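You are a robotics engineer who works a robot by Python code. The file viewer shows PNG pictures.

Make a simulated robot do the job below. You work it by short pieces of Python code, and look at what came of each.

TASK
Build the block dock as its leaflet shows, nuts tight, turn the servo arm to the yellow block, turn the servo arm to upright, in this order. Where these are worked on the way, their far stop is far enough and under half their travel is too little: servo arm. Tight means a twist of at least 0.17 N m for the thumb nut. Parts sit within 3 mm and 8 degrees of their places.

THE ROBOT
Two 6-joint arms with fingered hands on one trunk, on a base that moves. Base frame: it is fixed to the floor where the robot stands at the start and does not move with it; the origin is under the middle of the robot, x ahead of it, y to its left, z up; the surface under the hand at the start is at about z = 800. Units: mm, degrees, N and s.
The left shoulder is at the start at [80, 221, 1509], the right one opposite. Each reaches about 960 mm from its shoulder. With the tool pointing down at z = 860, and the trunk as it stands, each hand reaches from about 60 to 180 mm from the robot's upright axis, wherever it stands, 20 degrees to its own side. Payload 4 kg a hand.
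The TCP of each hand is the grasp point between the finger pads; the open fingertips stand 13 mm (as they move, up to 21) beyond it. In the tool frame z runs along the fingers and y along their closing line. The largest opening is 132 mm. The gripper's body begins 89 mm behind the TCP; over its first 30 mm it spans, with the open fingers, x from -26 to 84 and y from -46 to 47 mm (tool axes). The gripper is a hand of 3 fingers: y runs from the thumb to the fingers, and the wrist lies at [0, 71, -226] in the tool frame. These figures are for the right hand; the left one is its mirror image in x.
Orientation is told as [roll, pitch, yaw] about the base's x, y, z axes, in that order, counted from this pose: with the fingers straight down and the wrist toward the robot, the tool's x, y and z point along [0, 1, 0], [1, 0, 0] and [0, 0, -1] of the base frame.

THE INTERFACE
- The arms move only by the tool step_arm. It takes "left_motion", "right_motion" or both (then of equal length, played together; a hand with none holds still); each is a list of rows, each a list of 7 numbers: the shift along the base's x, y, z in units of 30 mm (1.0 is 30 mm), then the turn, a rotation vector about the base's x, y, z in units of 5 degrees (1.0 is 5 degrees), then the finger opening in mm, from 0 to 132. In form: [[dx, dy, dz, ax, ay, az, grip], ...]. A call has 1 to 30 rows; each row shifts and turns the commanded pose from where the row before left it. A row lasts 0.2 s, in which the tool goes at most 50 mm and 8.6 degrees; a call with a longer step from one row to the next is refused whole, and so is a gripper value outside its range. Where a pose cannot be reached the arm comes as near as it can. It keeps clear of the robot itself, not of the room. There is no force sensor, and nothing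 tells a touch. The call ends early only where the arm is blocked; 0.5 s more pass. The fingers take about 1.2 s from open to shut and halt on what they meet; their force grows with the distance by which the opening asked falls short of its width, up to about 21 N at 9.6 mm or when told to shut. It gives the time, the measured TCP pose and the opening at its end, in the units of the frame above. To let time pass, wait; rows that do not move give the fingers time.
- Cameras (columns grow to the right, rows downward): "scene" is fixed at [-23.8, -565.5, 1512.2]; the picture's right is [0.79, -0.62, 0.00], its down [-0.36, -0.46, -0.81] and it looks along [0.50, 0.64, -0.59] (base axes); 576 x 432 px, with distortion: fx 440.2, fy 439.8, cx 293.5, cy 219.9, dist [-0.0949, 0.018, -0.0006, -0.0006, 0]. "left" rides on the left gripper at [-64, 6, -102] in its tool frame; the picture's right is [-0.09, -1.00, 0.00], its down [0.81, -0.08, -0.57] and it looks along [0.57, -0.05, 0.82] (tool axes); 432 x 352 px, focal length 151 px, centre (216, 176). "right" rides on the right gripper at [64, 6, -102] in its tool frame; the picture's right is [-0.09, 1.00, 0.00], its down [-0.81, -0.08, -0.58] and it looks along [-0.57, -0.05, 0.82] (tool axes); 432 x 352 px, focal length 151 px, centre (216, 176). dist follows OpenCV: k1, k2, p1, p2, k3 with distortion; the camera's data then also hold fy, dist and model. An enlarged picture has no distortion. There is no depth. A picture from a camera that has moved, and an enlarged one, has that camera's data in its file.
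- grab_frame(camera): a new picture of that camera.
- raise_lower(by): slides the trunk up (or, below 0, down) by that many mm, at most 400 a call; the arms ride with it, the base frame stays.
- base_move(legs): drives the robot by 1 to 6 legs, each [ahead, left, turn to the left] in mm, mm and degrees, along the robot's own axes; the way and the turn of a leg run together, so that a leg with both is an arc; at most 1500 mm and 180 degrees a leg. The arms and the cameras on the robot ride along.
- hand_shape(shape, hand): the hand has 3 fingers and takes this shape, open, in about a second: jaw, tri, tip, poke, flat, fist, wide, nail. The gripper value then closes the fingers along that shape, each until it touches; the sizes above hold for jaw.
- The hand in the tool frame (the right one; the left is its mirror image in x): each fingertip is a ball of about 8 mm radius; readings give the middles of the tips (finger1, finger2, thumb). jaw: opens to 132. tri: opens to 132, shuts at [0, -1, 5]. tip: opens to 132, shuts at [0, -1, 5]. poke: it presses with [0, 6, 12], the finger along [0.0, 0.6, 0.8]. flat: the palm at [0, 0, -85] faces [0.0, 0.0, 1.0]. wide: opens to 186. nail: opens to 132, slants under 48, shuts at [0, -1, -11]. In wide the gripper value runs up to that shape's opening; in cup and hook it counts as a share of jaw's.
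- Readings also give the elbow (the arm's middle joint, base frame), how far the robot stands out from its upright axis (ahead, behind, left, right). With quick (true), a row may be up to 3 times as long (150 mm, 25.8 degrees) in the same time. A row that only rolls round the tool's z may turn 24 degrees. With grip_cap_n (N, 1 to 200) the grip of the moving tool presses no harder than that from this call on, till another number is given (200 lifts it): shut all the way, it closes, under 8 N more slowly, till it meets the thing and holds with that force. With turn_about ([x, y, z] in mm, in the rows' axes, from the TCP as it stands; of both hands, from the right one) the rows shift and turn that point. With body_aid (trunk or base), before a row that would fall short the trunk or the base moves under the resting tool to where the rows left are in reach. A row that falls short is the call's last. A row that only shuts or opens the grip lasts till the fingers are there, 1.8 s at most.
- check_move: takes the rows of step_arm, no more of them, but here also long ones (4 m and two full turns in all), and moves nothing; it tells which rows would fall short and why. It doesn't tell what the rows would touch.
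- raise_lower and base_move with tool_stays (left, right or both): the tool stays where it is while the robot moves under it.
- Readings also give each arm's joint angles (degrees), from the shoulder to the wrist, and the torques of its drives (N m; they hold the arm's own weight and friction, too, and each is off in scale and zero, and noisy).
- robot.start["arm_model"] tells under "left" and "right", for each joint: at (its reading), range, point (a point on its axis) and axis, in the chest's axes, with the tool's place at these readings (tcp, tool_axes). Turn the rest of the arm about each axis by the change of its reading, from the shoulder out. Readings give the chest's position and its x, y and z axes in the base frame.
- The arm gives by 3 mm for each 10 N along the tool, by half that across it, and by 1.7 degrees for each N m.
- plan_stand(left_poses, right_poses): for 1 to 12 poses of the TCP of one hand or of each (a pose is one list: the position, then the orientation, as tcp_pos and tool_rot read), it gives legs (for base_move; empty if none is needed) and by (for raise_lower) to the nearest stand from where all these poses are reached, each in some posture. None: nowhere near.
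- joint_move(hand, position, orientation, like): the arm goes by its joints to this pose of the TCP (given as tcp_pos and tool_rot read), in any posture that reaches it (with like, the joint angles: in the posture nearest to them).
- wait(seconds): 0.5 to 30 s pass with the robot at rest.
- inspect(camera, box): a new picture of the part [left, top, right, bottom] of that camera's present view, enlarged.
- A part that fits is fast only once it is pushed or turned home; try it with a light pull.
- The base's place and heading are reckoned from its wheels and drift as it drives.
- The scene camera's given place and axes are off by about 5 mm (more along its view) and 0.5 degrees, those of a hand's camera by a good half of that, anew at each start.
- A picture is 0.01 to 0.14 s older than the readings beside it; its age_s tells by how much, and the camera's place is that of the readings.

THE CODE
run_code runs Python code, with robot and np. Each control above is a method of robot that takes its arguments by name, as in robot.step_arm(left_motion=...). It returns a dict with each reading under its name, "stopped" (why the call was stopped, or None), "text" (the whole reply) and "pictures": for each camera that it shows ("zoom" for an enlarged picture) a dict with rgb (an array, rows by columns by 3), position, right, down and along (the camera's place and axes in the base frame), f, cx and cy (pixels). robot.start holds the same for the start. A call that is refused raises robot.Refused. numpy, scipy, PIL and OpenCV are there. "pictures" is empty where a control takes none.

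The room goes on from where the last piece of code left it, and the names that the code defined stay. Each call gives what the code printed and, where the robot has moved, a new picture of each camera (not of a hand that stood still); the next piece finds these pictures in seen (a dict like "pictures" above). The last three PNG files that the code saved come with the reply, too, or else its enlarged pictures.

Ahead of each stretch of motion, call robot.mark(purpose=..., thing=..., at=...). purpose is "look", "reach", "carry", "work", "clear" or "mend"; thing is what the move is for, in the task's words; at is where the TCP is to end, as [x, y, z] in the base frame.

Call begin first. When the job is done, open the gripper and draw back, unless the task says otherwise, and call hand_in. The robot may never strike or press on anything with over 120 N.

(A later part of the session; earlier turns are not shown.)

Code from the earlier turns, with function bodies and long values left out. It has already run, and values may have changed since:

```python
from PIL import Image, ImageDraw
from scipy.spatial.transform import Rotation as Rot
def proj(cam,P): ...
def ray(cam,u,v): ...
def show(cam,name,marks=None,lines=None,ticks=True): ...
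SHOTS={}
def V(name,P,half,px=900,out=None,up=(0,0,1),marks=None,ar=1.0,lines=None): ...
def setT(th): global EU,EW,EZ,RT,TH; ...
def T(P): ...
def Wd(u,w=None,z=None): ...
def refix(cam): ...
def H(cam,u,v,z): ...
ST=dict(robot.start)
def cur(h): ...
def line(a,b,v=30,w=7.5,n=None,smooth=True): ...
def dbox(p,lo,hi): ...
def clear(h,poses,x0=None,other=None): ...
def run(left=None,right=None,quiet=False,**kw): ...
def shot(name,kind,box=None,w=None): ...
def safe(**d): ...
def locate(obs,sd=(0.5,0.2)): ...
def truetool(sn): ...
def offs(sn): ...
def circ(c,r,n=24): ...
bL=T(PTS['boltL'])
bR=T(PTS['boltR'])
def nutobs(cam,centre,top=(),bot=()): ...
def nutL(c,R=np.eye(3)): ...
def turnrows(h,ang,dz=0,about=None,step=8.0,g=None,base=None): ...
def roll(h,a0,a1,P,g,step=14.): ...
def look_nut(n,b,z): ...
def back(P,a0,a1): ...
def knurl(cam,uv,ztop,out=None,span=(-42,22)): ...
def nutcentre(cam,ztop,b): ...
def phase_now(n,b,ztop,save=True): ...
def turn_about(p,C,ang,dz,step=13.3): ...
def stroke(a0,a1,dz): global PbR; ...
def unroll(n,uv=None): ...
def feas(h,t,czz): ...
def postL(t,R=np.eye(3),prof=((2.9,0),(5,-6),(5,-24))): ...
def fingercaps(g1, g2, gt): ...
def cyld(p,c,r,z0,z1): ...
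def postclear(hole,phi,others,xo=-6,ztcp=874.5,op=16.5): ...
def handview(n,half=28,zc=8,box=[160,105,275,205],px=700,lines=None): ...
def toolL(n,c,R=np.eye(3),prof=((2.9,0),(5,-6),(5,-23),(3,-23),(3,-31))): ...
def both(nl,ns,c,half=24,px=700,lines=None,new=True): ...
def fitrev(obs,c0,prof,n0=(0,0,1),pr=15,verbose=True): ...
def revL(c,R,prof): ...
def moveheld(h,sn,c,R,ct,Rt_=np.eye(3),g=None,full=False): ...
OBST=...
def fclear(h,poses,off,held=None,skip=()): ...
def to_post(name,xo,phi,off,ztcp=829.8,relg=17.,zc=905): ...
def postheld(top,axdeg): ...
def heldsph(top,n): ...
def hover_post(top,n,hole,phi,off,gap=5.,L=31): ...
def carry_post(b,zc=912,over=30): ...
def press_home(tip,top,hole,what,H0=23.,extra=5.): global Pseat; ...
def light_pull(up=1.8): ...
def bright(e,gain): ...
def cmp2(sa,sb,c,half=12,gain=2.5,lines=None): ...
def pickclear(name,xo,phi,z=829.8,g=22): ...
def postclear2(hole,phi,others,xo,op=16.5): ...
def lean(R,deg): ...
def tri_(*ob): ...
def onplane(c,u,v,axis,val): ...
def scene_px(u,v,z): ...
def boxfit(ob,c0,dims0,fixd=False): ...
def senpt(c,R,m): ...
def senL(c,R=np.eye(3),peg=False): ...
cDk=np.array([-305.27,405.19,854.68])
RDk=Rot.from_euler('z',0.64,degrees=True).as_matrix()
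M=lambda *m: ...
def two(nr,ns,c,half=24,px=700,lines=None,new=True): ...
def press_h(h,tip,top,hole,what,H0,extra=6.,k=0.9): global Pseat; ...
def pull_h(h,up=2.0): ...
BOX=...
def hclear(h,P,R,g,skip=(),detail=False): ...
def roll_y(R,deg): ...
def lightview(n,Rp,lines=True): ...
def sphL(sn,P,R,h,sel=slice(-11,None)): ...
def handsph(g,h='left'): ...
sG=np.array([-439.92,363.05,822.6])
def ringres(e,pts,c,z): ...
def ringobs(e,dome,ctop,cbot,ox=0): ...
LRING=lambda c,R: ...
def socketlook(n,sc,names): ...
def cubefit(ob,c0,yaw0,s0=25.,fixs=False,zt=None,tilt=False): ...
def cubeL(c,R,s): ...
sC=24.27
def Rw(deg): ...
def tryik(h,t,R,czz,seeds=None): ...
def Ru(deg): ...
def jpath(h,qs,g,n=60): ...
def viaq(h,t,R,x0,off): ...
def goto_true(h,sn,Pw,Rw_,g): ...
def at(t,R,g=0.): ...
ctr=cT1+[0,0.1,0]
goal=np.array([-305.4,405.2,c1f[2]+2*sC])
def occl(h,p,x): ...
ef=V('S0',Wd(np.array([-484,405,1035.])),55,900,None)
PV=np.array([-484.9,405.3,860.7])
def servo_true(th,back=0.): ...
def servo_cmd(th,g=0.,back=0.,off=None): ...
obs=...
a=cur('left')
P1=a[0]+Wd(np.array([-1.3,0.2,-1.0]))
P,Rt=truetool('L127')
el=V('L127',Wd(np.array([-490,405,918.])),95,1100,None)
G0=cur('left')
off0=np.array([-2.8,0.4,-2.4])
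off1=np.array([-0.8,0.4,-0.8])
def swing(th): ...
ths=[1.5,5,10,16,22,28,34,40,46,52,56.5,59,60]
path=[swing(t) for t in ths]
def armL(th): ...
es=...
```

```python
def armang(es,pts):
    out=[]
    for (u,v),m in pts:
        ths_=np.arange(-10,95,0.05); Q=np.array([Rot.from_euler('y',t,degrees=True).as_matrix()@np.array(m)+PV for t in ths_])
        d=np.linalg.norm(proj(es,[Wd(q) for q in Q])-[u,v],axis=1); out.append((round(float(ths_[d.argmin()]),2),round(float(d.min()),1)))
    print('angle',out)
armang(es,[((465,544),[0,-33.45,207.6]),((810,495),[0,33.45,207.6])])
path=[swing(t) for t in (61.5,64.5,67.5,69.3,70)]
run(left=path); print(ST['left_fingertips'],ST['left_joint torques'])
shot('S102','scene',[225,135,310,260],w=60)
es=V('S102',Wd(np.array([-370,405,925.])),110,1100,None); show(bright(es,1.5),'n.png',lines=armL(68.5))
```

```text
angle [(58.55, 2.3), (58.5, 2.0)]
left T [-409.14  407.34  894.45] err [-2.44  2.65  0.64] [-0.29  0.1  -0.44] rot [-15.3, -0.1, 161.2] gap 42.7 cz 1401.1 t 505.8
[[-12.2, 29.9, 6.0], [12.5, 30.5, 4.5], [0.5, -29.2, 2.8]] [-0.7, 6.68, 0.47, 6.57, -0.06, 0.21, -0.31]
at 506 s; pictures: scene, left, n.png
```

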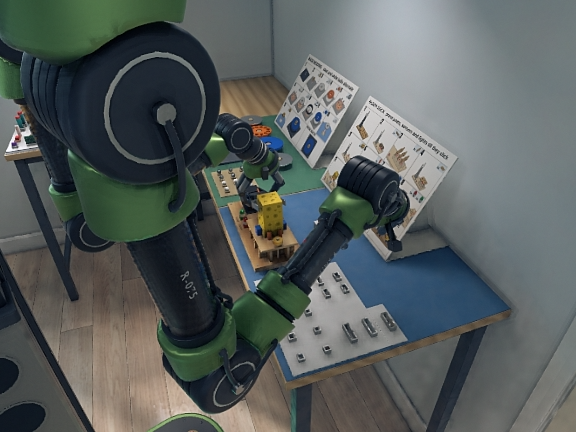

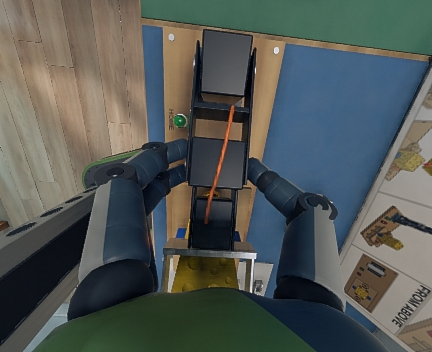

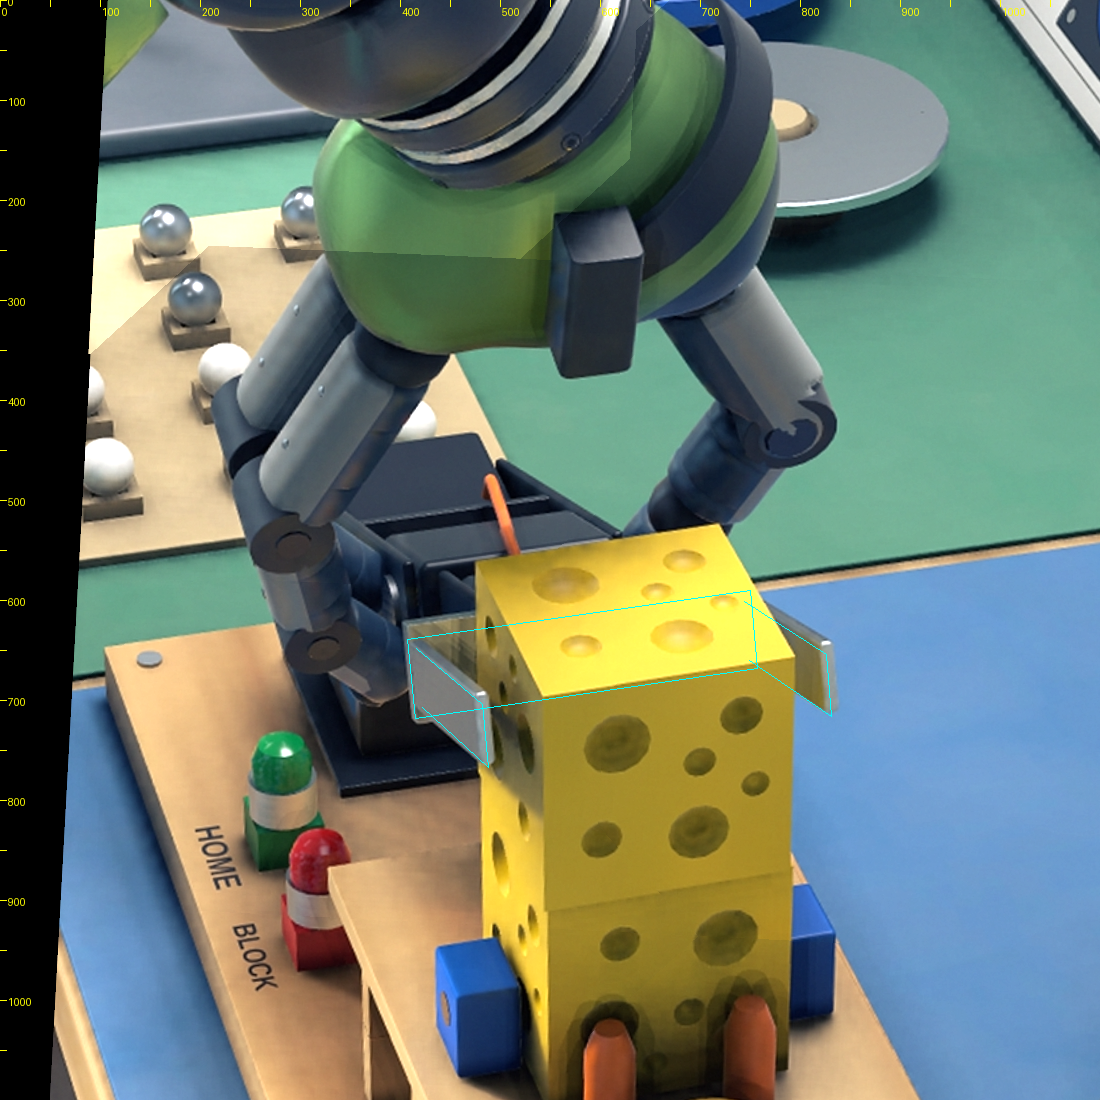

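```python
armang(es,[((485,727),[0,-33.45,207.6]),((830,676),[0,33.45,207.6])])
def truesw(th):
    p=swing(th); return T(p[0])+off0+(off1-off0)*np.clip(th/70,0,1)+[-0.8,1,0.8], RT.T@p[1]
es1=V('S101',Wd(np.array([-370,405,925.])),110,1100,None); es0=V('S100',Wd(np.array([-484.9,405,975.])),110,1000,None)
A=np.zeros((3,3)); b_=np.zeros(3)
for e_,(u,v),th in ((es1,(565,211),60),(es,(598,374),70),(es0,(439,126),0)):
    c=refix(e_); p=T(c['position']); d=T(ray(c,u,v)); d/=np.linalg.norm(d); t_,R_=truesw(th); p=R_.T@(p-t_); d=R_.T@d
    M=np.eye(3)-np.outer(d,d); A+=M; b_+=M@p
bx=np.linalg.solve(A,b_); print('box edge in tool',bx.round(1))
for th in (70,73,76,79,82):
    t_,R_=truesw(th); q=t_+R_@bx
    print(th,q.round(1),round(float(dbox(q[None],*BOX['cube2'])[0]),1),hclear('left',t_,RT@R_,47,skip=('brack','upper','fork')))
```

```text
angle [(68.05, 0.7), (68.0, 1.8)]
box edge in tool [  41.    -0.1 -101.9]
70 [-341.9  406.5  981.3] 32.0 (30.8, 'deck')
73 [-335.8  406.5  973.6] 22.7 (26.5, 'deck')
76 [-330.2  406.5  965.6] 13.8 (22.5, 'deck')
79 [-324.9  406.5  957.3] 5.5 (14.4, 'cube2')
82 [-320.1  406.5  948.8] 0.0 (5.1, 'cube2')
at 506 s; pictures: none, as the robot has not moved
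```

```python
path=[swing(t) for t in (71.3,73,74)]
run(left=path); print(ST['left_fingertips'],ST['left_joint torques'])
shot('S103','scene',[225,135,310,260],w=60)
es=V('S103',Wd(np.array([-370,405,925.])),110,1100,None); show(bright(es,1.5),'n.png',lines=armL(72))
```

```text
left T [-407.58  405.83  893.26] err [-2.94  1.15  4.94] [ 0.08  0.32 -0.58] rot [-19.6, 0.2, 161.0] gap 42.7 cz 1401.2 t 506.8
[[-12.0, 29.6, 4.9], [12.5, 30.5, 4.5], [0.5, -29.2, 2.8]] [-2.6, 1.2, 0.5, 1.53, 1.57, -0.48, 0.17]
at 507 s; pictures: scene, left, n.png
```

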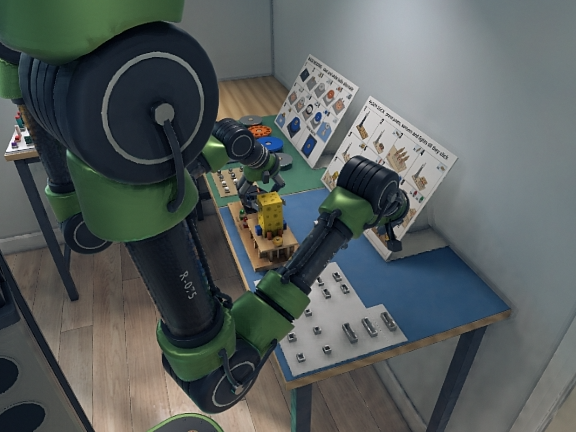

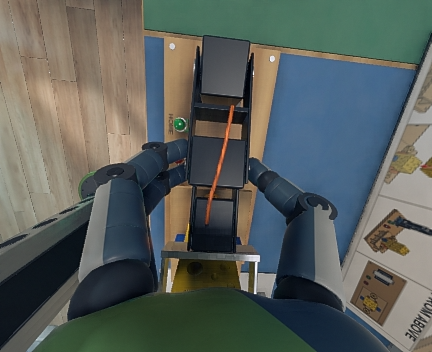

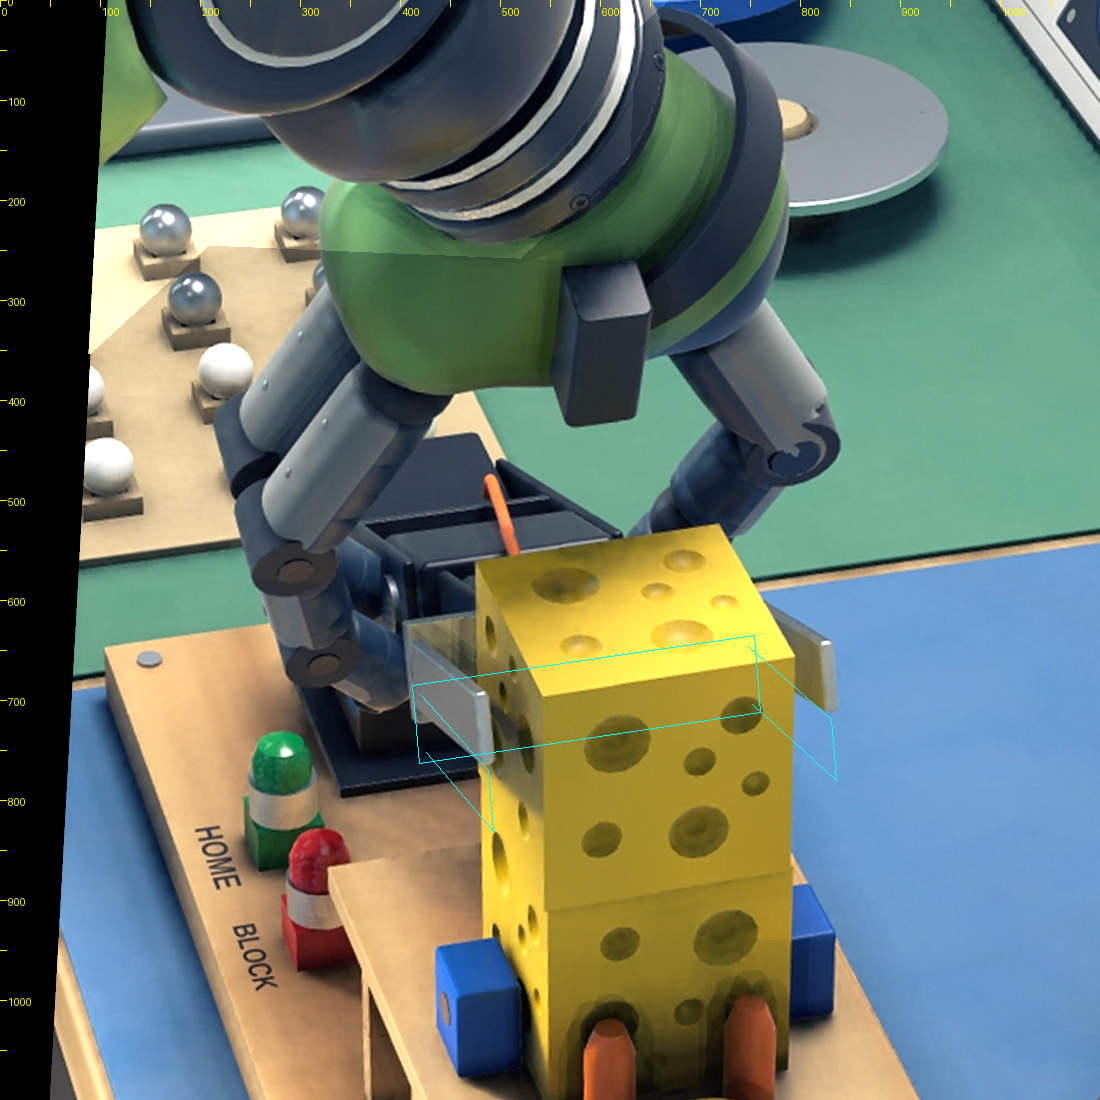

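```python
path=[swing(t) for t in (72,68,63,57,51,45,39,33,27,21,15,9.5,5,2.5,1.5)]
robot.mark(purpose='work',thing='servo arm',at=swing(0)[0].round(0).tolist())
if safe(left=path):
    run(left=path); print(ST['left_fingertips'],ST['left_joint torques'])
    shot('S104','scene',[215,115,300,230],w=60)
    ef2=V('S104',Wd(np.array([-484,405,1035.])),55,900,None); show(bright(ef2,1.3),'n.png',lines=armL(0))
```

```text
left T [-483.73  404.99  944.96] err [ 0.1   0.31 -1.96] [ 0.42  0.15 -0.5 ] rot [53.1, -0.1, 160.7] gap 42.3 cz 1400.7 t 510.3
[[-11.5, 28.9, 4.8], [11.6, 29.2, 5.5], [0.1, -29.2, 3.2]] [1.31, 21.57, 0.76, 7.16, 0.14, 0.27, -0.51]
at 510 s; pictures: scene, left, n.png
```

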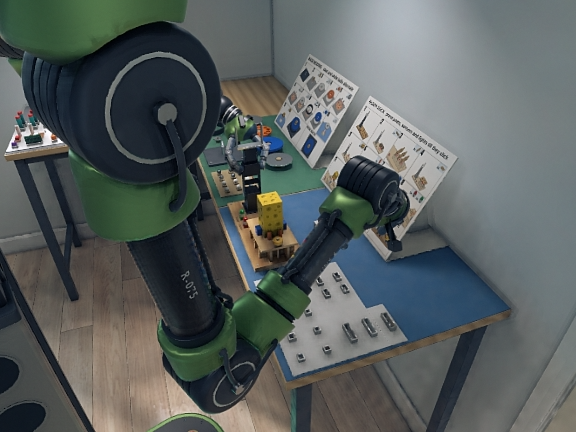

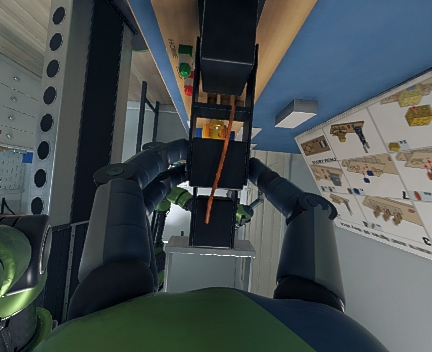

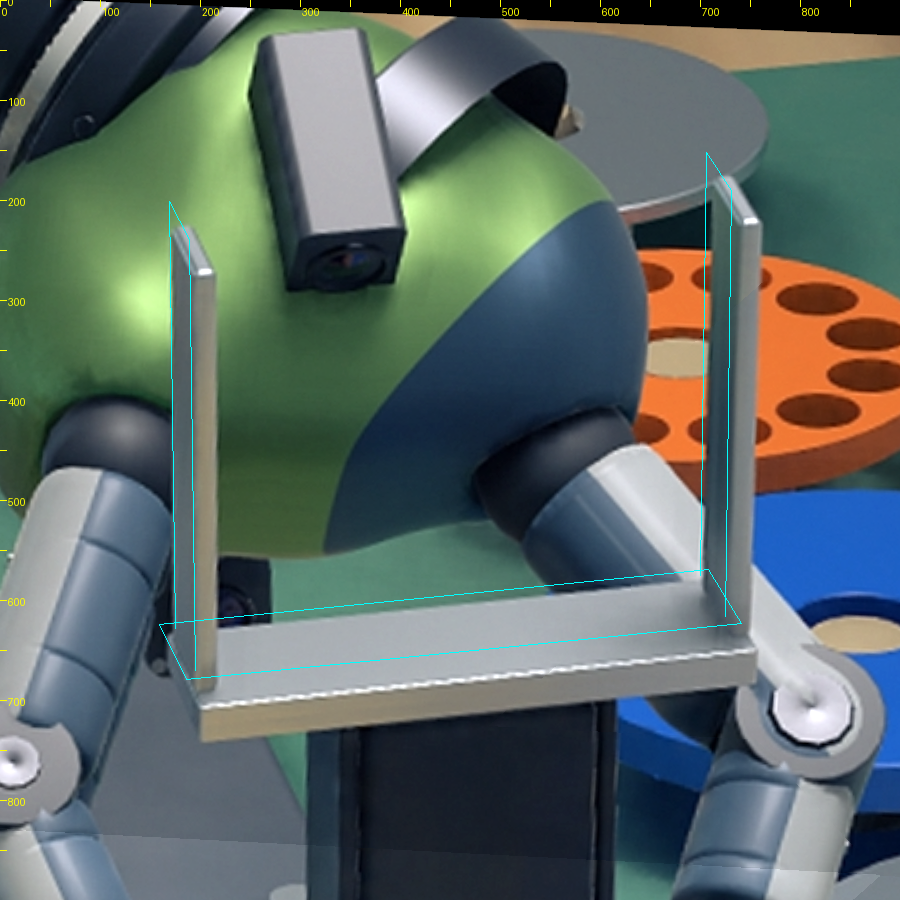

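```python
armang(ef,[((179,222),[0,-33.45,207.6]),((718,170),[0,33.45,207.6])])
armang(ef2,[((193,251),[0,-33.45,207.6]),((737,200),[0,33.45,207.6])])
path=[swing(t) for t in (0.3,-0.8,-1.3)]
run(left=path); print(ST['left_fingertips'],ST['left_joint torques'])
shot('S105','scene',[215,115,300,230],w=60)
ef2=V('S105',Wd(np.array([-484,405,1035.])),55,900,None); show(bright(ef2,1.3),'n.png',lines=armL(0))
```

```text
angle [(0.05, 1.2), (-0.1, 0.4)]
angle [(2.4, 1.8), (2.4, 0.2)]
left T [-487.23  405.87  945.83] err [ 0.65  1.18 -0.95] [ 0.38  0.04 -0.58] rot [55.9, -0.1, 160.8] gap 42.3 cz 1400.7 t 511.2
[[-11.5, 28.9, 4.8], [11.6, 29.2, 5.5], [0.1, -29.2, 3.2]] [1.94, 22.35, -0.14, 7.48, 0.13, 0.17, -0.52]
at 511 s; pictures: scene, left, n.png
```

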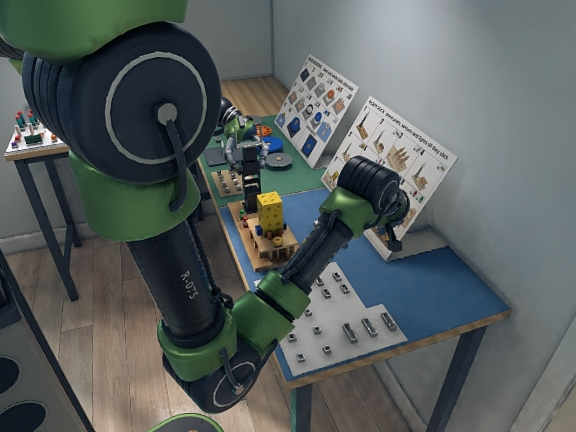

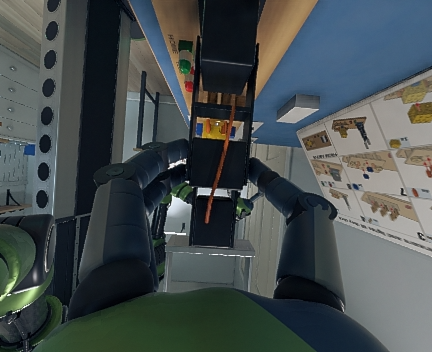

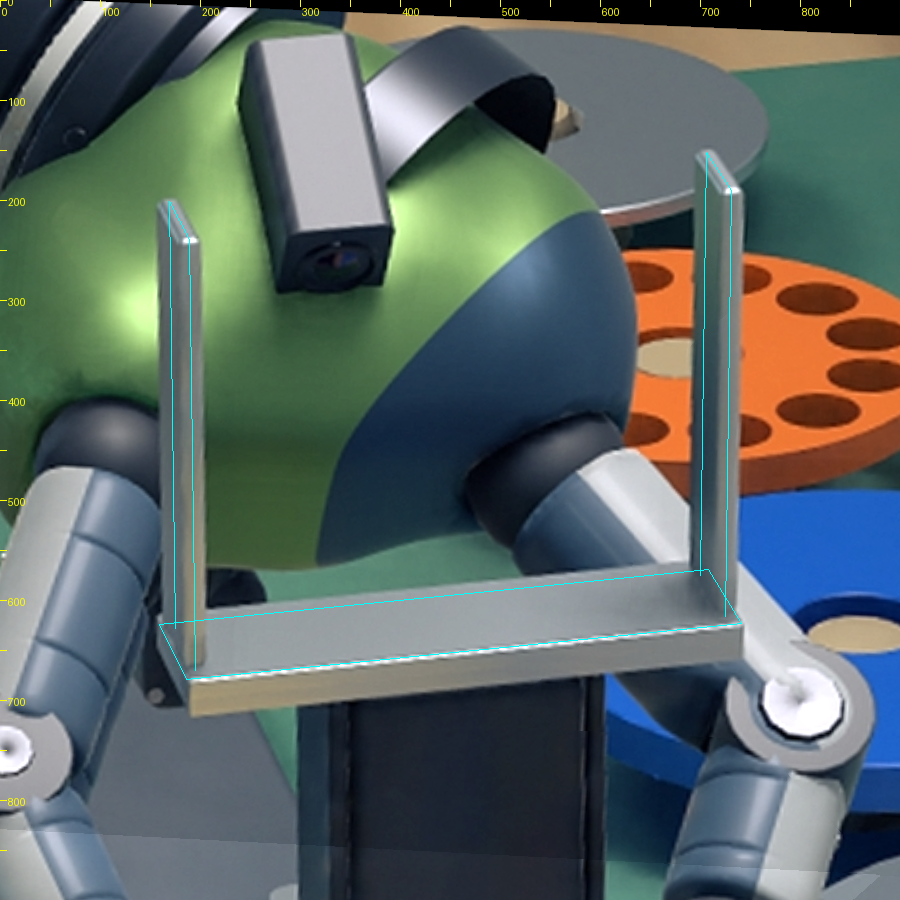

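```python
a=cur('left'); ax=-a[1][:,2]
endP=a[0]+ax*75+Wd(np.array([5.,-10,10]))
path=[(a[0],a[1],52.),(a[0],a[1],63.),(a[0]+ax*3,a[1],72.),(a[0]+ax*15,a[1],78.),(a[0]+ax*35,a[1],82.),(a[0]+ax*56+Wd(np.array([2.,-3,3])),a[1],84.),(a[0]+ax*70+Wd(np.array([4.,-8,8])),a[1],84.),(endP,a[1],84.)]
xs=clear('left',path); print([hclear('left',T(p[0])+off0,p[1],p[2]) for p in path[2:]])
robot.mark(purpose='clear',thing='servo arm',at=endP.round(0).tolist())
if safe(left=path):
    run(left=path)
    shot('S106','scene',[215,115,320,280],w=60)
    ef2=V('S106',Wd(np.array([-484,405,1035.])),55,800,None); show(bright(ef2,1.3),'m.png',lines=armL(0))
    es=V('S106',Wd(np.array([-330,400,885.])),100,1200,None); show(bright(es,1.3),'n.png')
    shot('L128','left',[130,20,310,250])
    el=V('L128',Wd(np.array([-440,405,900.])),130,1000,None); show(bright(el,1.4),'p.png')
```

```text
left 8 rows {'servo': -9, 'leaf': 231, 'low': 925, 'arm': 332} end q [  38.   35.   63.   65. -104.  159.]  []
[(11.6, 'brack'), (14.6, 'brack'), (20.3, 'brack'), (28.8, 'fork'), (35.6, 'fork'), (39.1, 'fork')]
left T [-545.74  395.72  998.46] err [-0.67  1.1  -0.24] [ 0.5   0.03 -0.63] rot [56.0, -0.1, 160.8] gap 83.5 cz 1401.3 t 514.1
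at 514 s; pictures: scene, left, m.png, n.png, p.png
```

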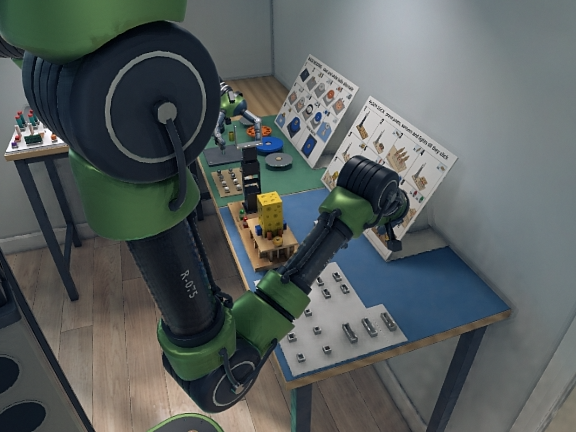

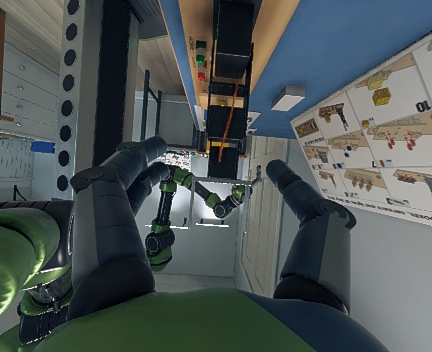

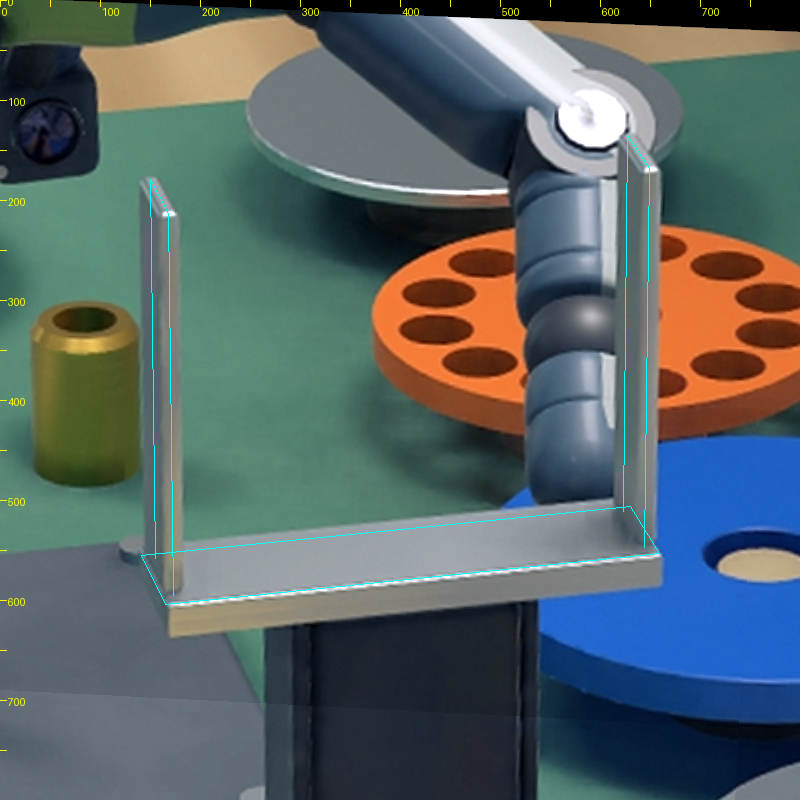

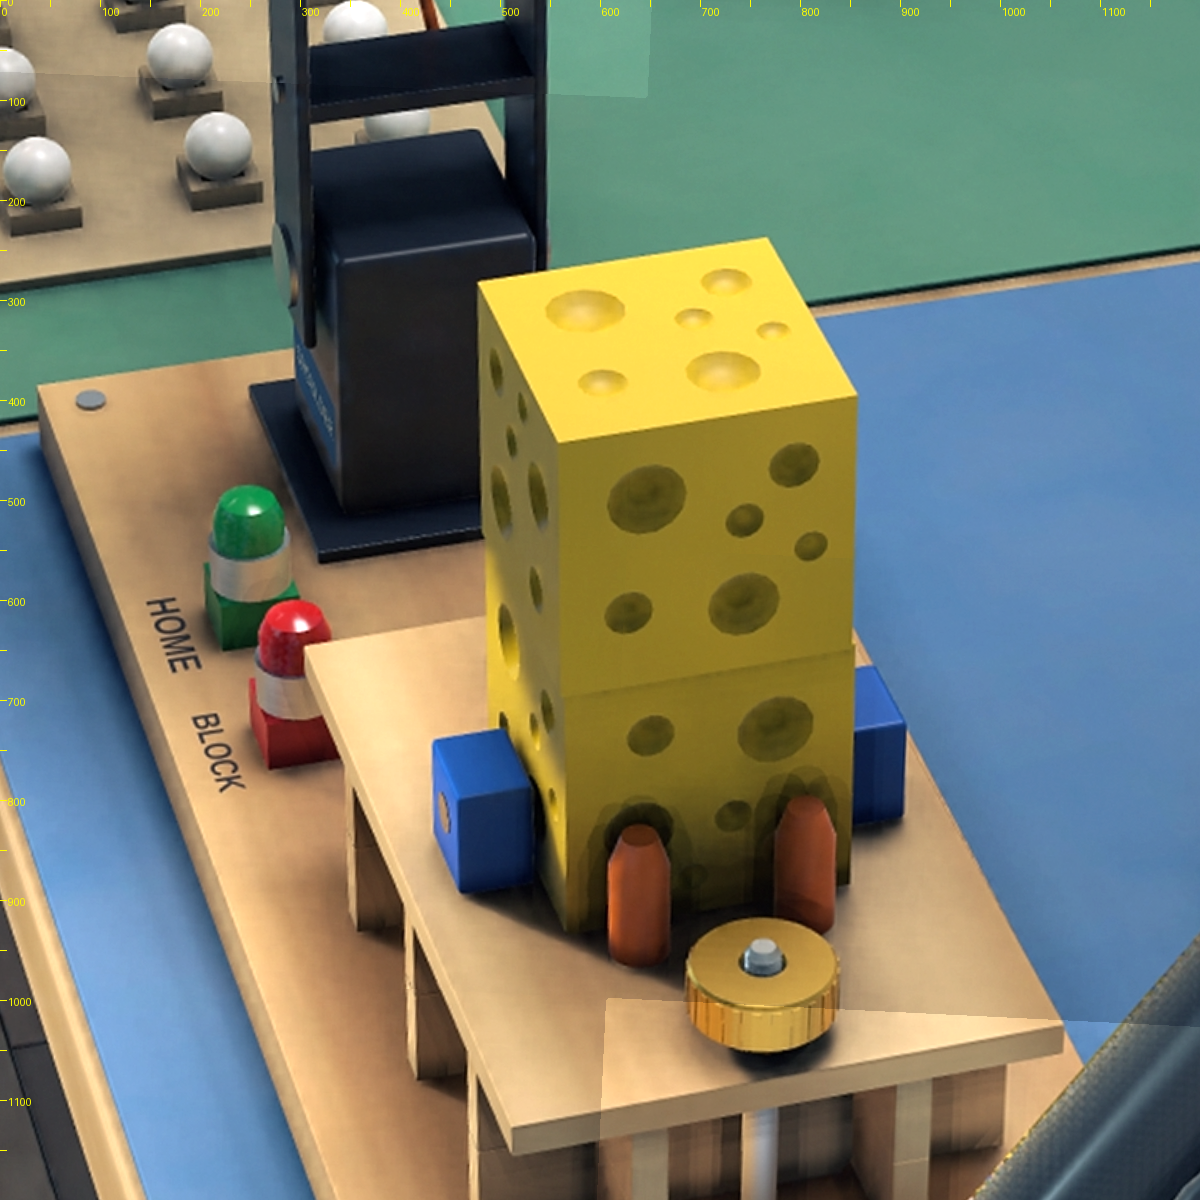

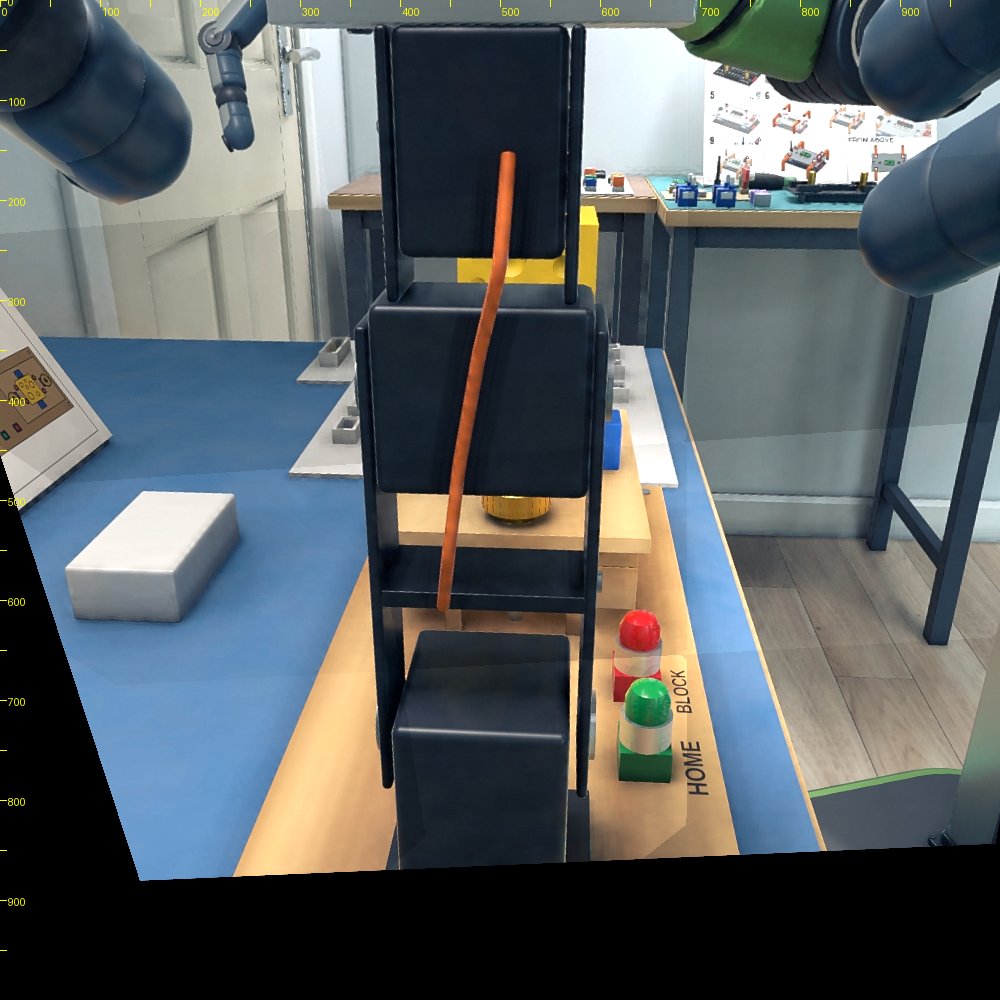

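```python
ob=[(es,478,282,(-1,-1,1)),(es,768,237,(-1,1,1)),(es,558,442,(1,-1,1)),(es,857,394,(1,1,1)),(es,561,697,(1,-1,-1)),(es,854,645,(1,1,-1))]
cubefit(ob,goal,0.6,s0=sC,fixs=True,zt=(903.2,0.05))
cubefit([(es,566,932,(1,-1,-1)),(es,850,884,(1,1,-1)),(es,565,697,(1,-1,1))],ctr,0.6,s0=sC,fixs=True,zt=(854.68,0.05))
print('post tops',onplane(es,639,834,0,OBST['P_h4'][0][0]).round(1),onplane(es,806,805,0,OBST['P_h3'][0][0]).round(1),'bolt',H(es,762,947,870.57).round(1),bR.round(1))
print('deck corners',H(es,512,1127,854.68).round(1),H(es,1063,1020,854.68).round(1),H(es,304,645,854.68).round(1),[np.round(cDk+RDk@np.array(q),1) for q in ([68,-46,0],[68,46,0],[-68,-46,0])])
g=robot.grab_frame(camera='scene')['pictures']['scene']['rgb']; s0=robot.start['pictures']['scene']['rgb']
im=Image.new('RGB',(1152*1,864)); im.paste(Image.fromarray(s0).crop((150,40,520,400)).resize((576,560)),(0,0)); im.paste(Image.fromarray(g).crop((150,40,520,400)).resize((576,560)),(576,0)); im.crop((0,0,1152,560)).save('p.png')
e_n=V('S106',Wd(bR-[0,0,8]),20,600,None); im=Image.new('RGB',(1200,600)); im.paste(show(bright(e_n,1.3),None),(600,0))
for k in sorted([k for k in SHOTS if k[0]=='S' and k[1:].isdigit()],key=lambda s:int(s[1:])):
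    e_=V(k,Wd(bR-[0,0,8]),20,40,None)
    if (e_['rgb'].sum(2)>0).mean()>0.95: print(k,end=' ')
```

```text
centre [-305.12  404.04  927.47] yaw 0.84 tilt [ 0. -0.] half 24.27 sd [0.21 0.12 0.05 0.23 0.   0.01 0.01] res [0.26, 0.15, 0.25, 0.33, 0.07, 0.56]
centre [-306.07  404.86  878.95] yaw 1.19 tilt [0. 0.] half 24.27 sd [0.33 0.36 0.05 0.7  0.   0.01 0.01] res [0.51, 0.08, 0.65]
post tops [-274.9  391.6  877.8] [-275.2  419.6  878. ] bolt [-250.4  405.1  870.6] [-250.6  405.3  870.6]
deck corners [-236.1  360.3  854.7] [-239.1  452.2  854.7] [-372.2  358.4  854.7] [array([-236.8,  360. ,  854.7]), array([-237.8,  451.9,  854.7]), array([-372.8,  358.4,  854.7])]
S0 S3 S4 S5 S6 S7 S8 S9 S10 S11 S12 S13 S14 S15 S16 S17 S18 S19 S20 S21 S22 S23 S24 S26 S27 S28 S29 S38 S39 S40 S42 S43 S44 S45 S46 S47 S48 S49 S50 S51 S52 S53 S54 S55 S56 S57 S58 S59 S60 S61 S62 S63 S64 S66 S67 S68 S69 S70 S71 S72 S73 S74 S75 S76 S77 S78 S80 S83 S85 S86 S87 S88 S91 S92 S93 S94 S95 S96 S97 S98 S101 S102 S103 S106 S155 S156 S157 S158 S159 S164
at 514 s; pictures: p.png
```

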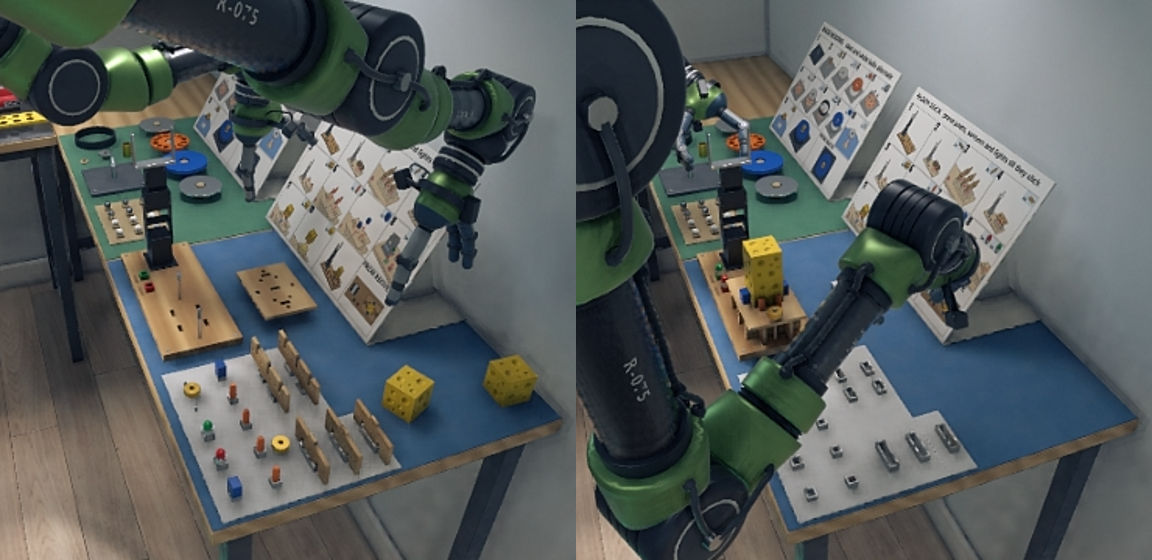

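```python
ks=['S40','S44','S47','S50','S53','S57','S62','S70','S77','S91','S106']
im=Image.new('RGB',(6*250,4*250))
for j,b_ in enumerate((bR,bL)):
    for i,k in enumerate(ks):
        e_=V(k,Wd(b_-[0,0,8]),16,250,None); c=show(bright(e_,1.3),None,ticks=False,lines=[Wd(circ([0,0,0],12,32)+[b_[0],b_[1],867.3])]); ImageDraw.Draw(c).text((3,3),k,fill=(255,255,0))
        im.paste(c,((i%6)*250,(j*2+i//6)*250))
im.save('p.png')
```

```text
at 514 s; pictures: p.png
```

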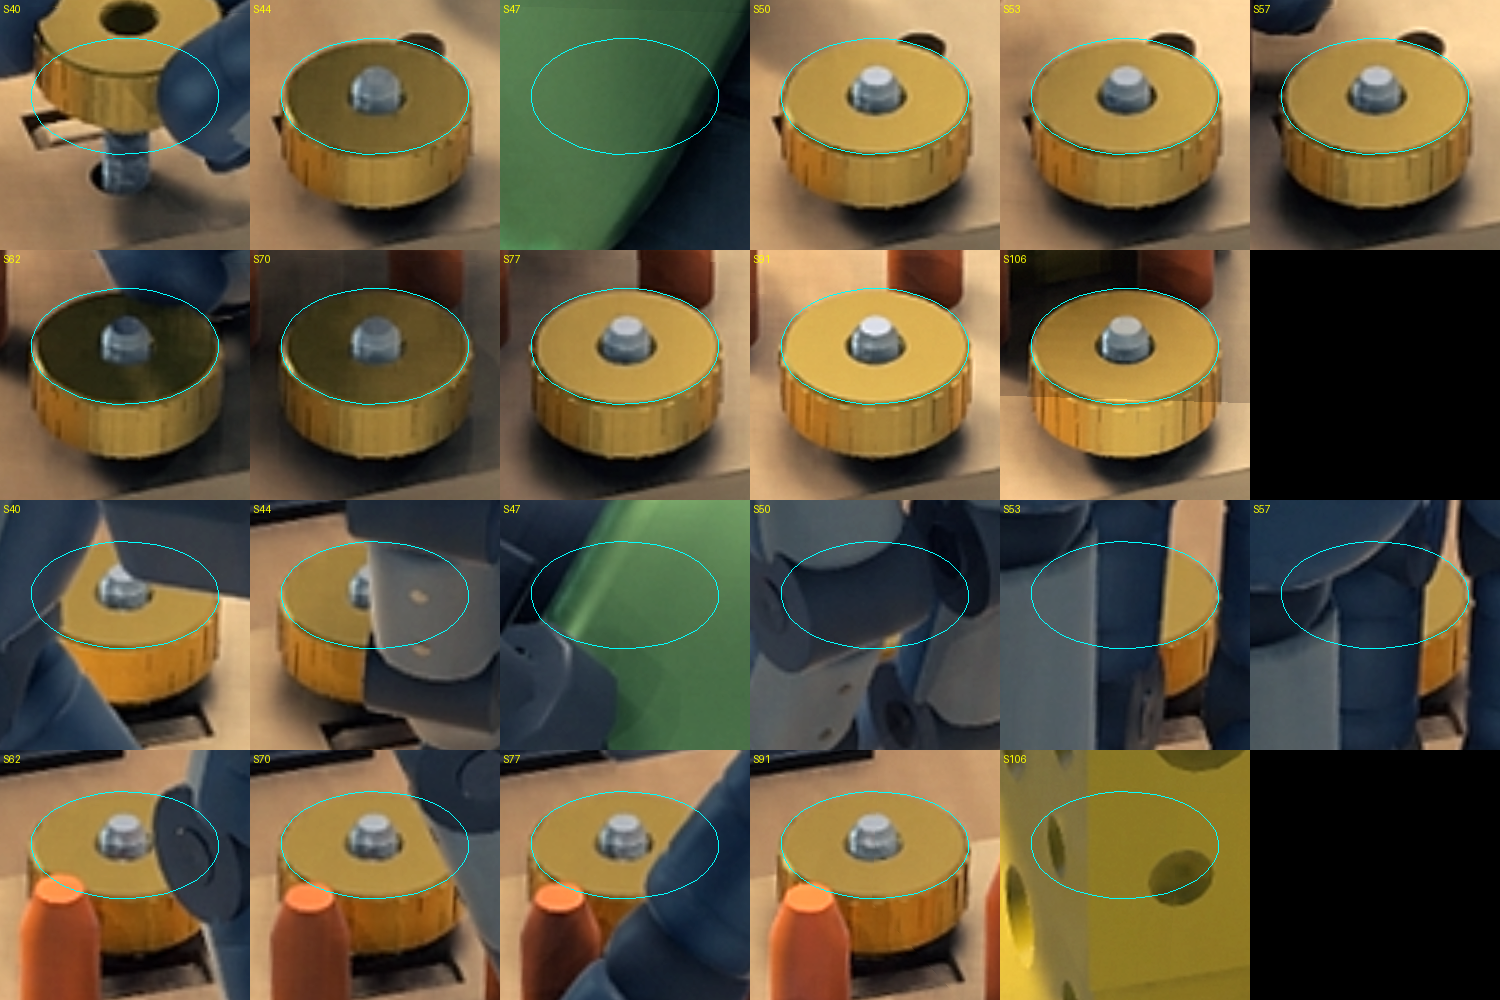

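```python
a=cur('left'); b=(a[0]+Wd(np.array([-35.,-60,20])),Ru(8)@a[1],84.)
path=line(a,b,n=4); xs=clear('left',path); print(hclear('left',T(b[0]),b[1],84))
robot.mark(purpose='clear',thing='servo arm',at=b[0].round(0).tolist())
if safe(left=path):
    run(left=path)
    shot('S107','scene',[215,115,320,280],w=80)
    e=V('S107',Wd(np.array([-390,405,935.])),175,1000,None); show(bright(e,1.3),'p.png',lines=armL(0))
```

```text
left 4 rows {'servo': 35, 'leaf': 272, 'low': 980, 'arm': 332} end q [  46.   34.   66.   72. -110.  155.]  []
(74.2, 'upper')
left T [-582.24  336.56 1017.57] err [-2.17  1.94 -1.13] [ 0.58  0.12 -0.29] rot [55.9, 8.1, 160.9] gap 83.5 cz 1401.3 t 515.4
at 515 s; pictures: scene, left, p.png
```

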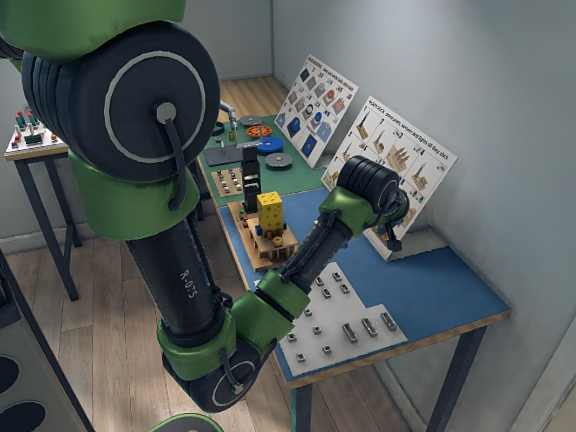

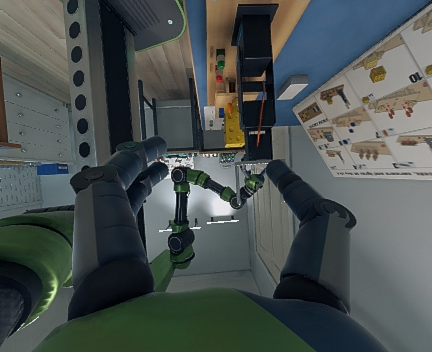

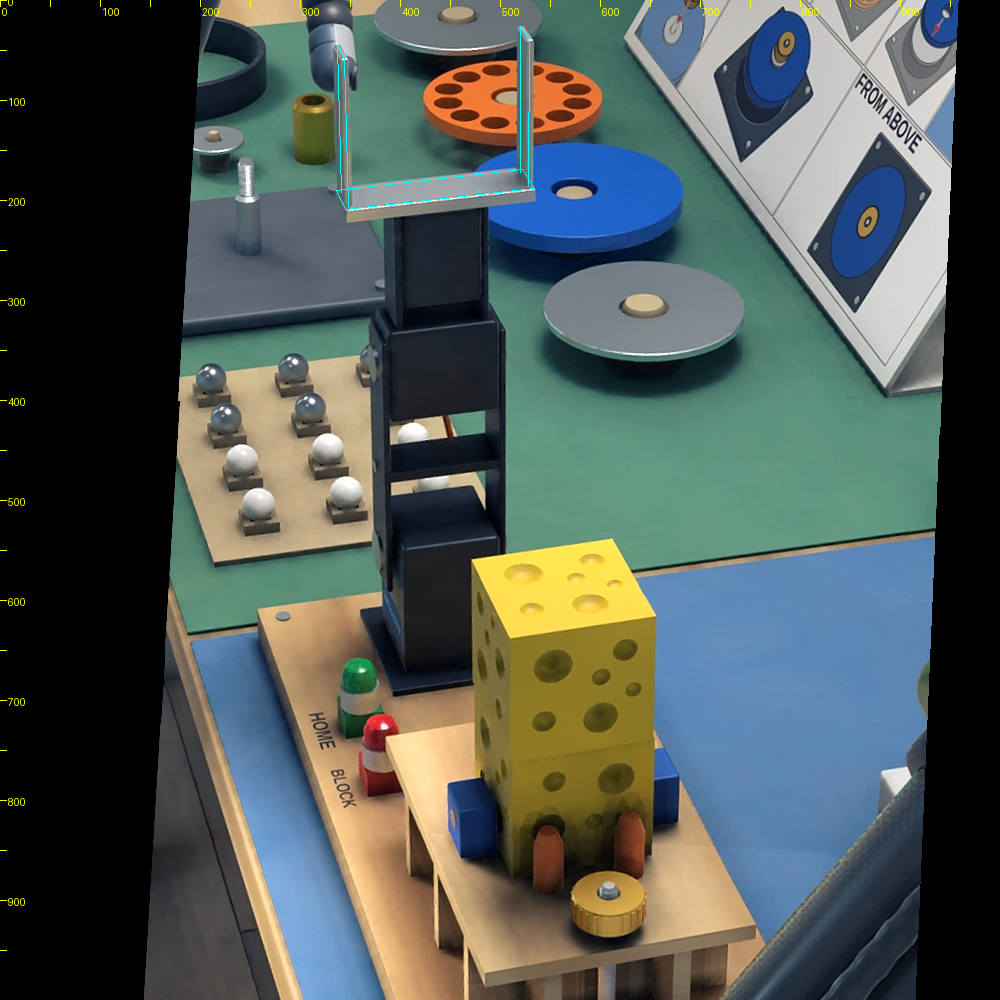

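Request:
hand_in()

```text
Handed in.
```

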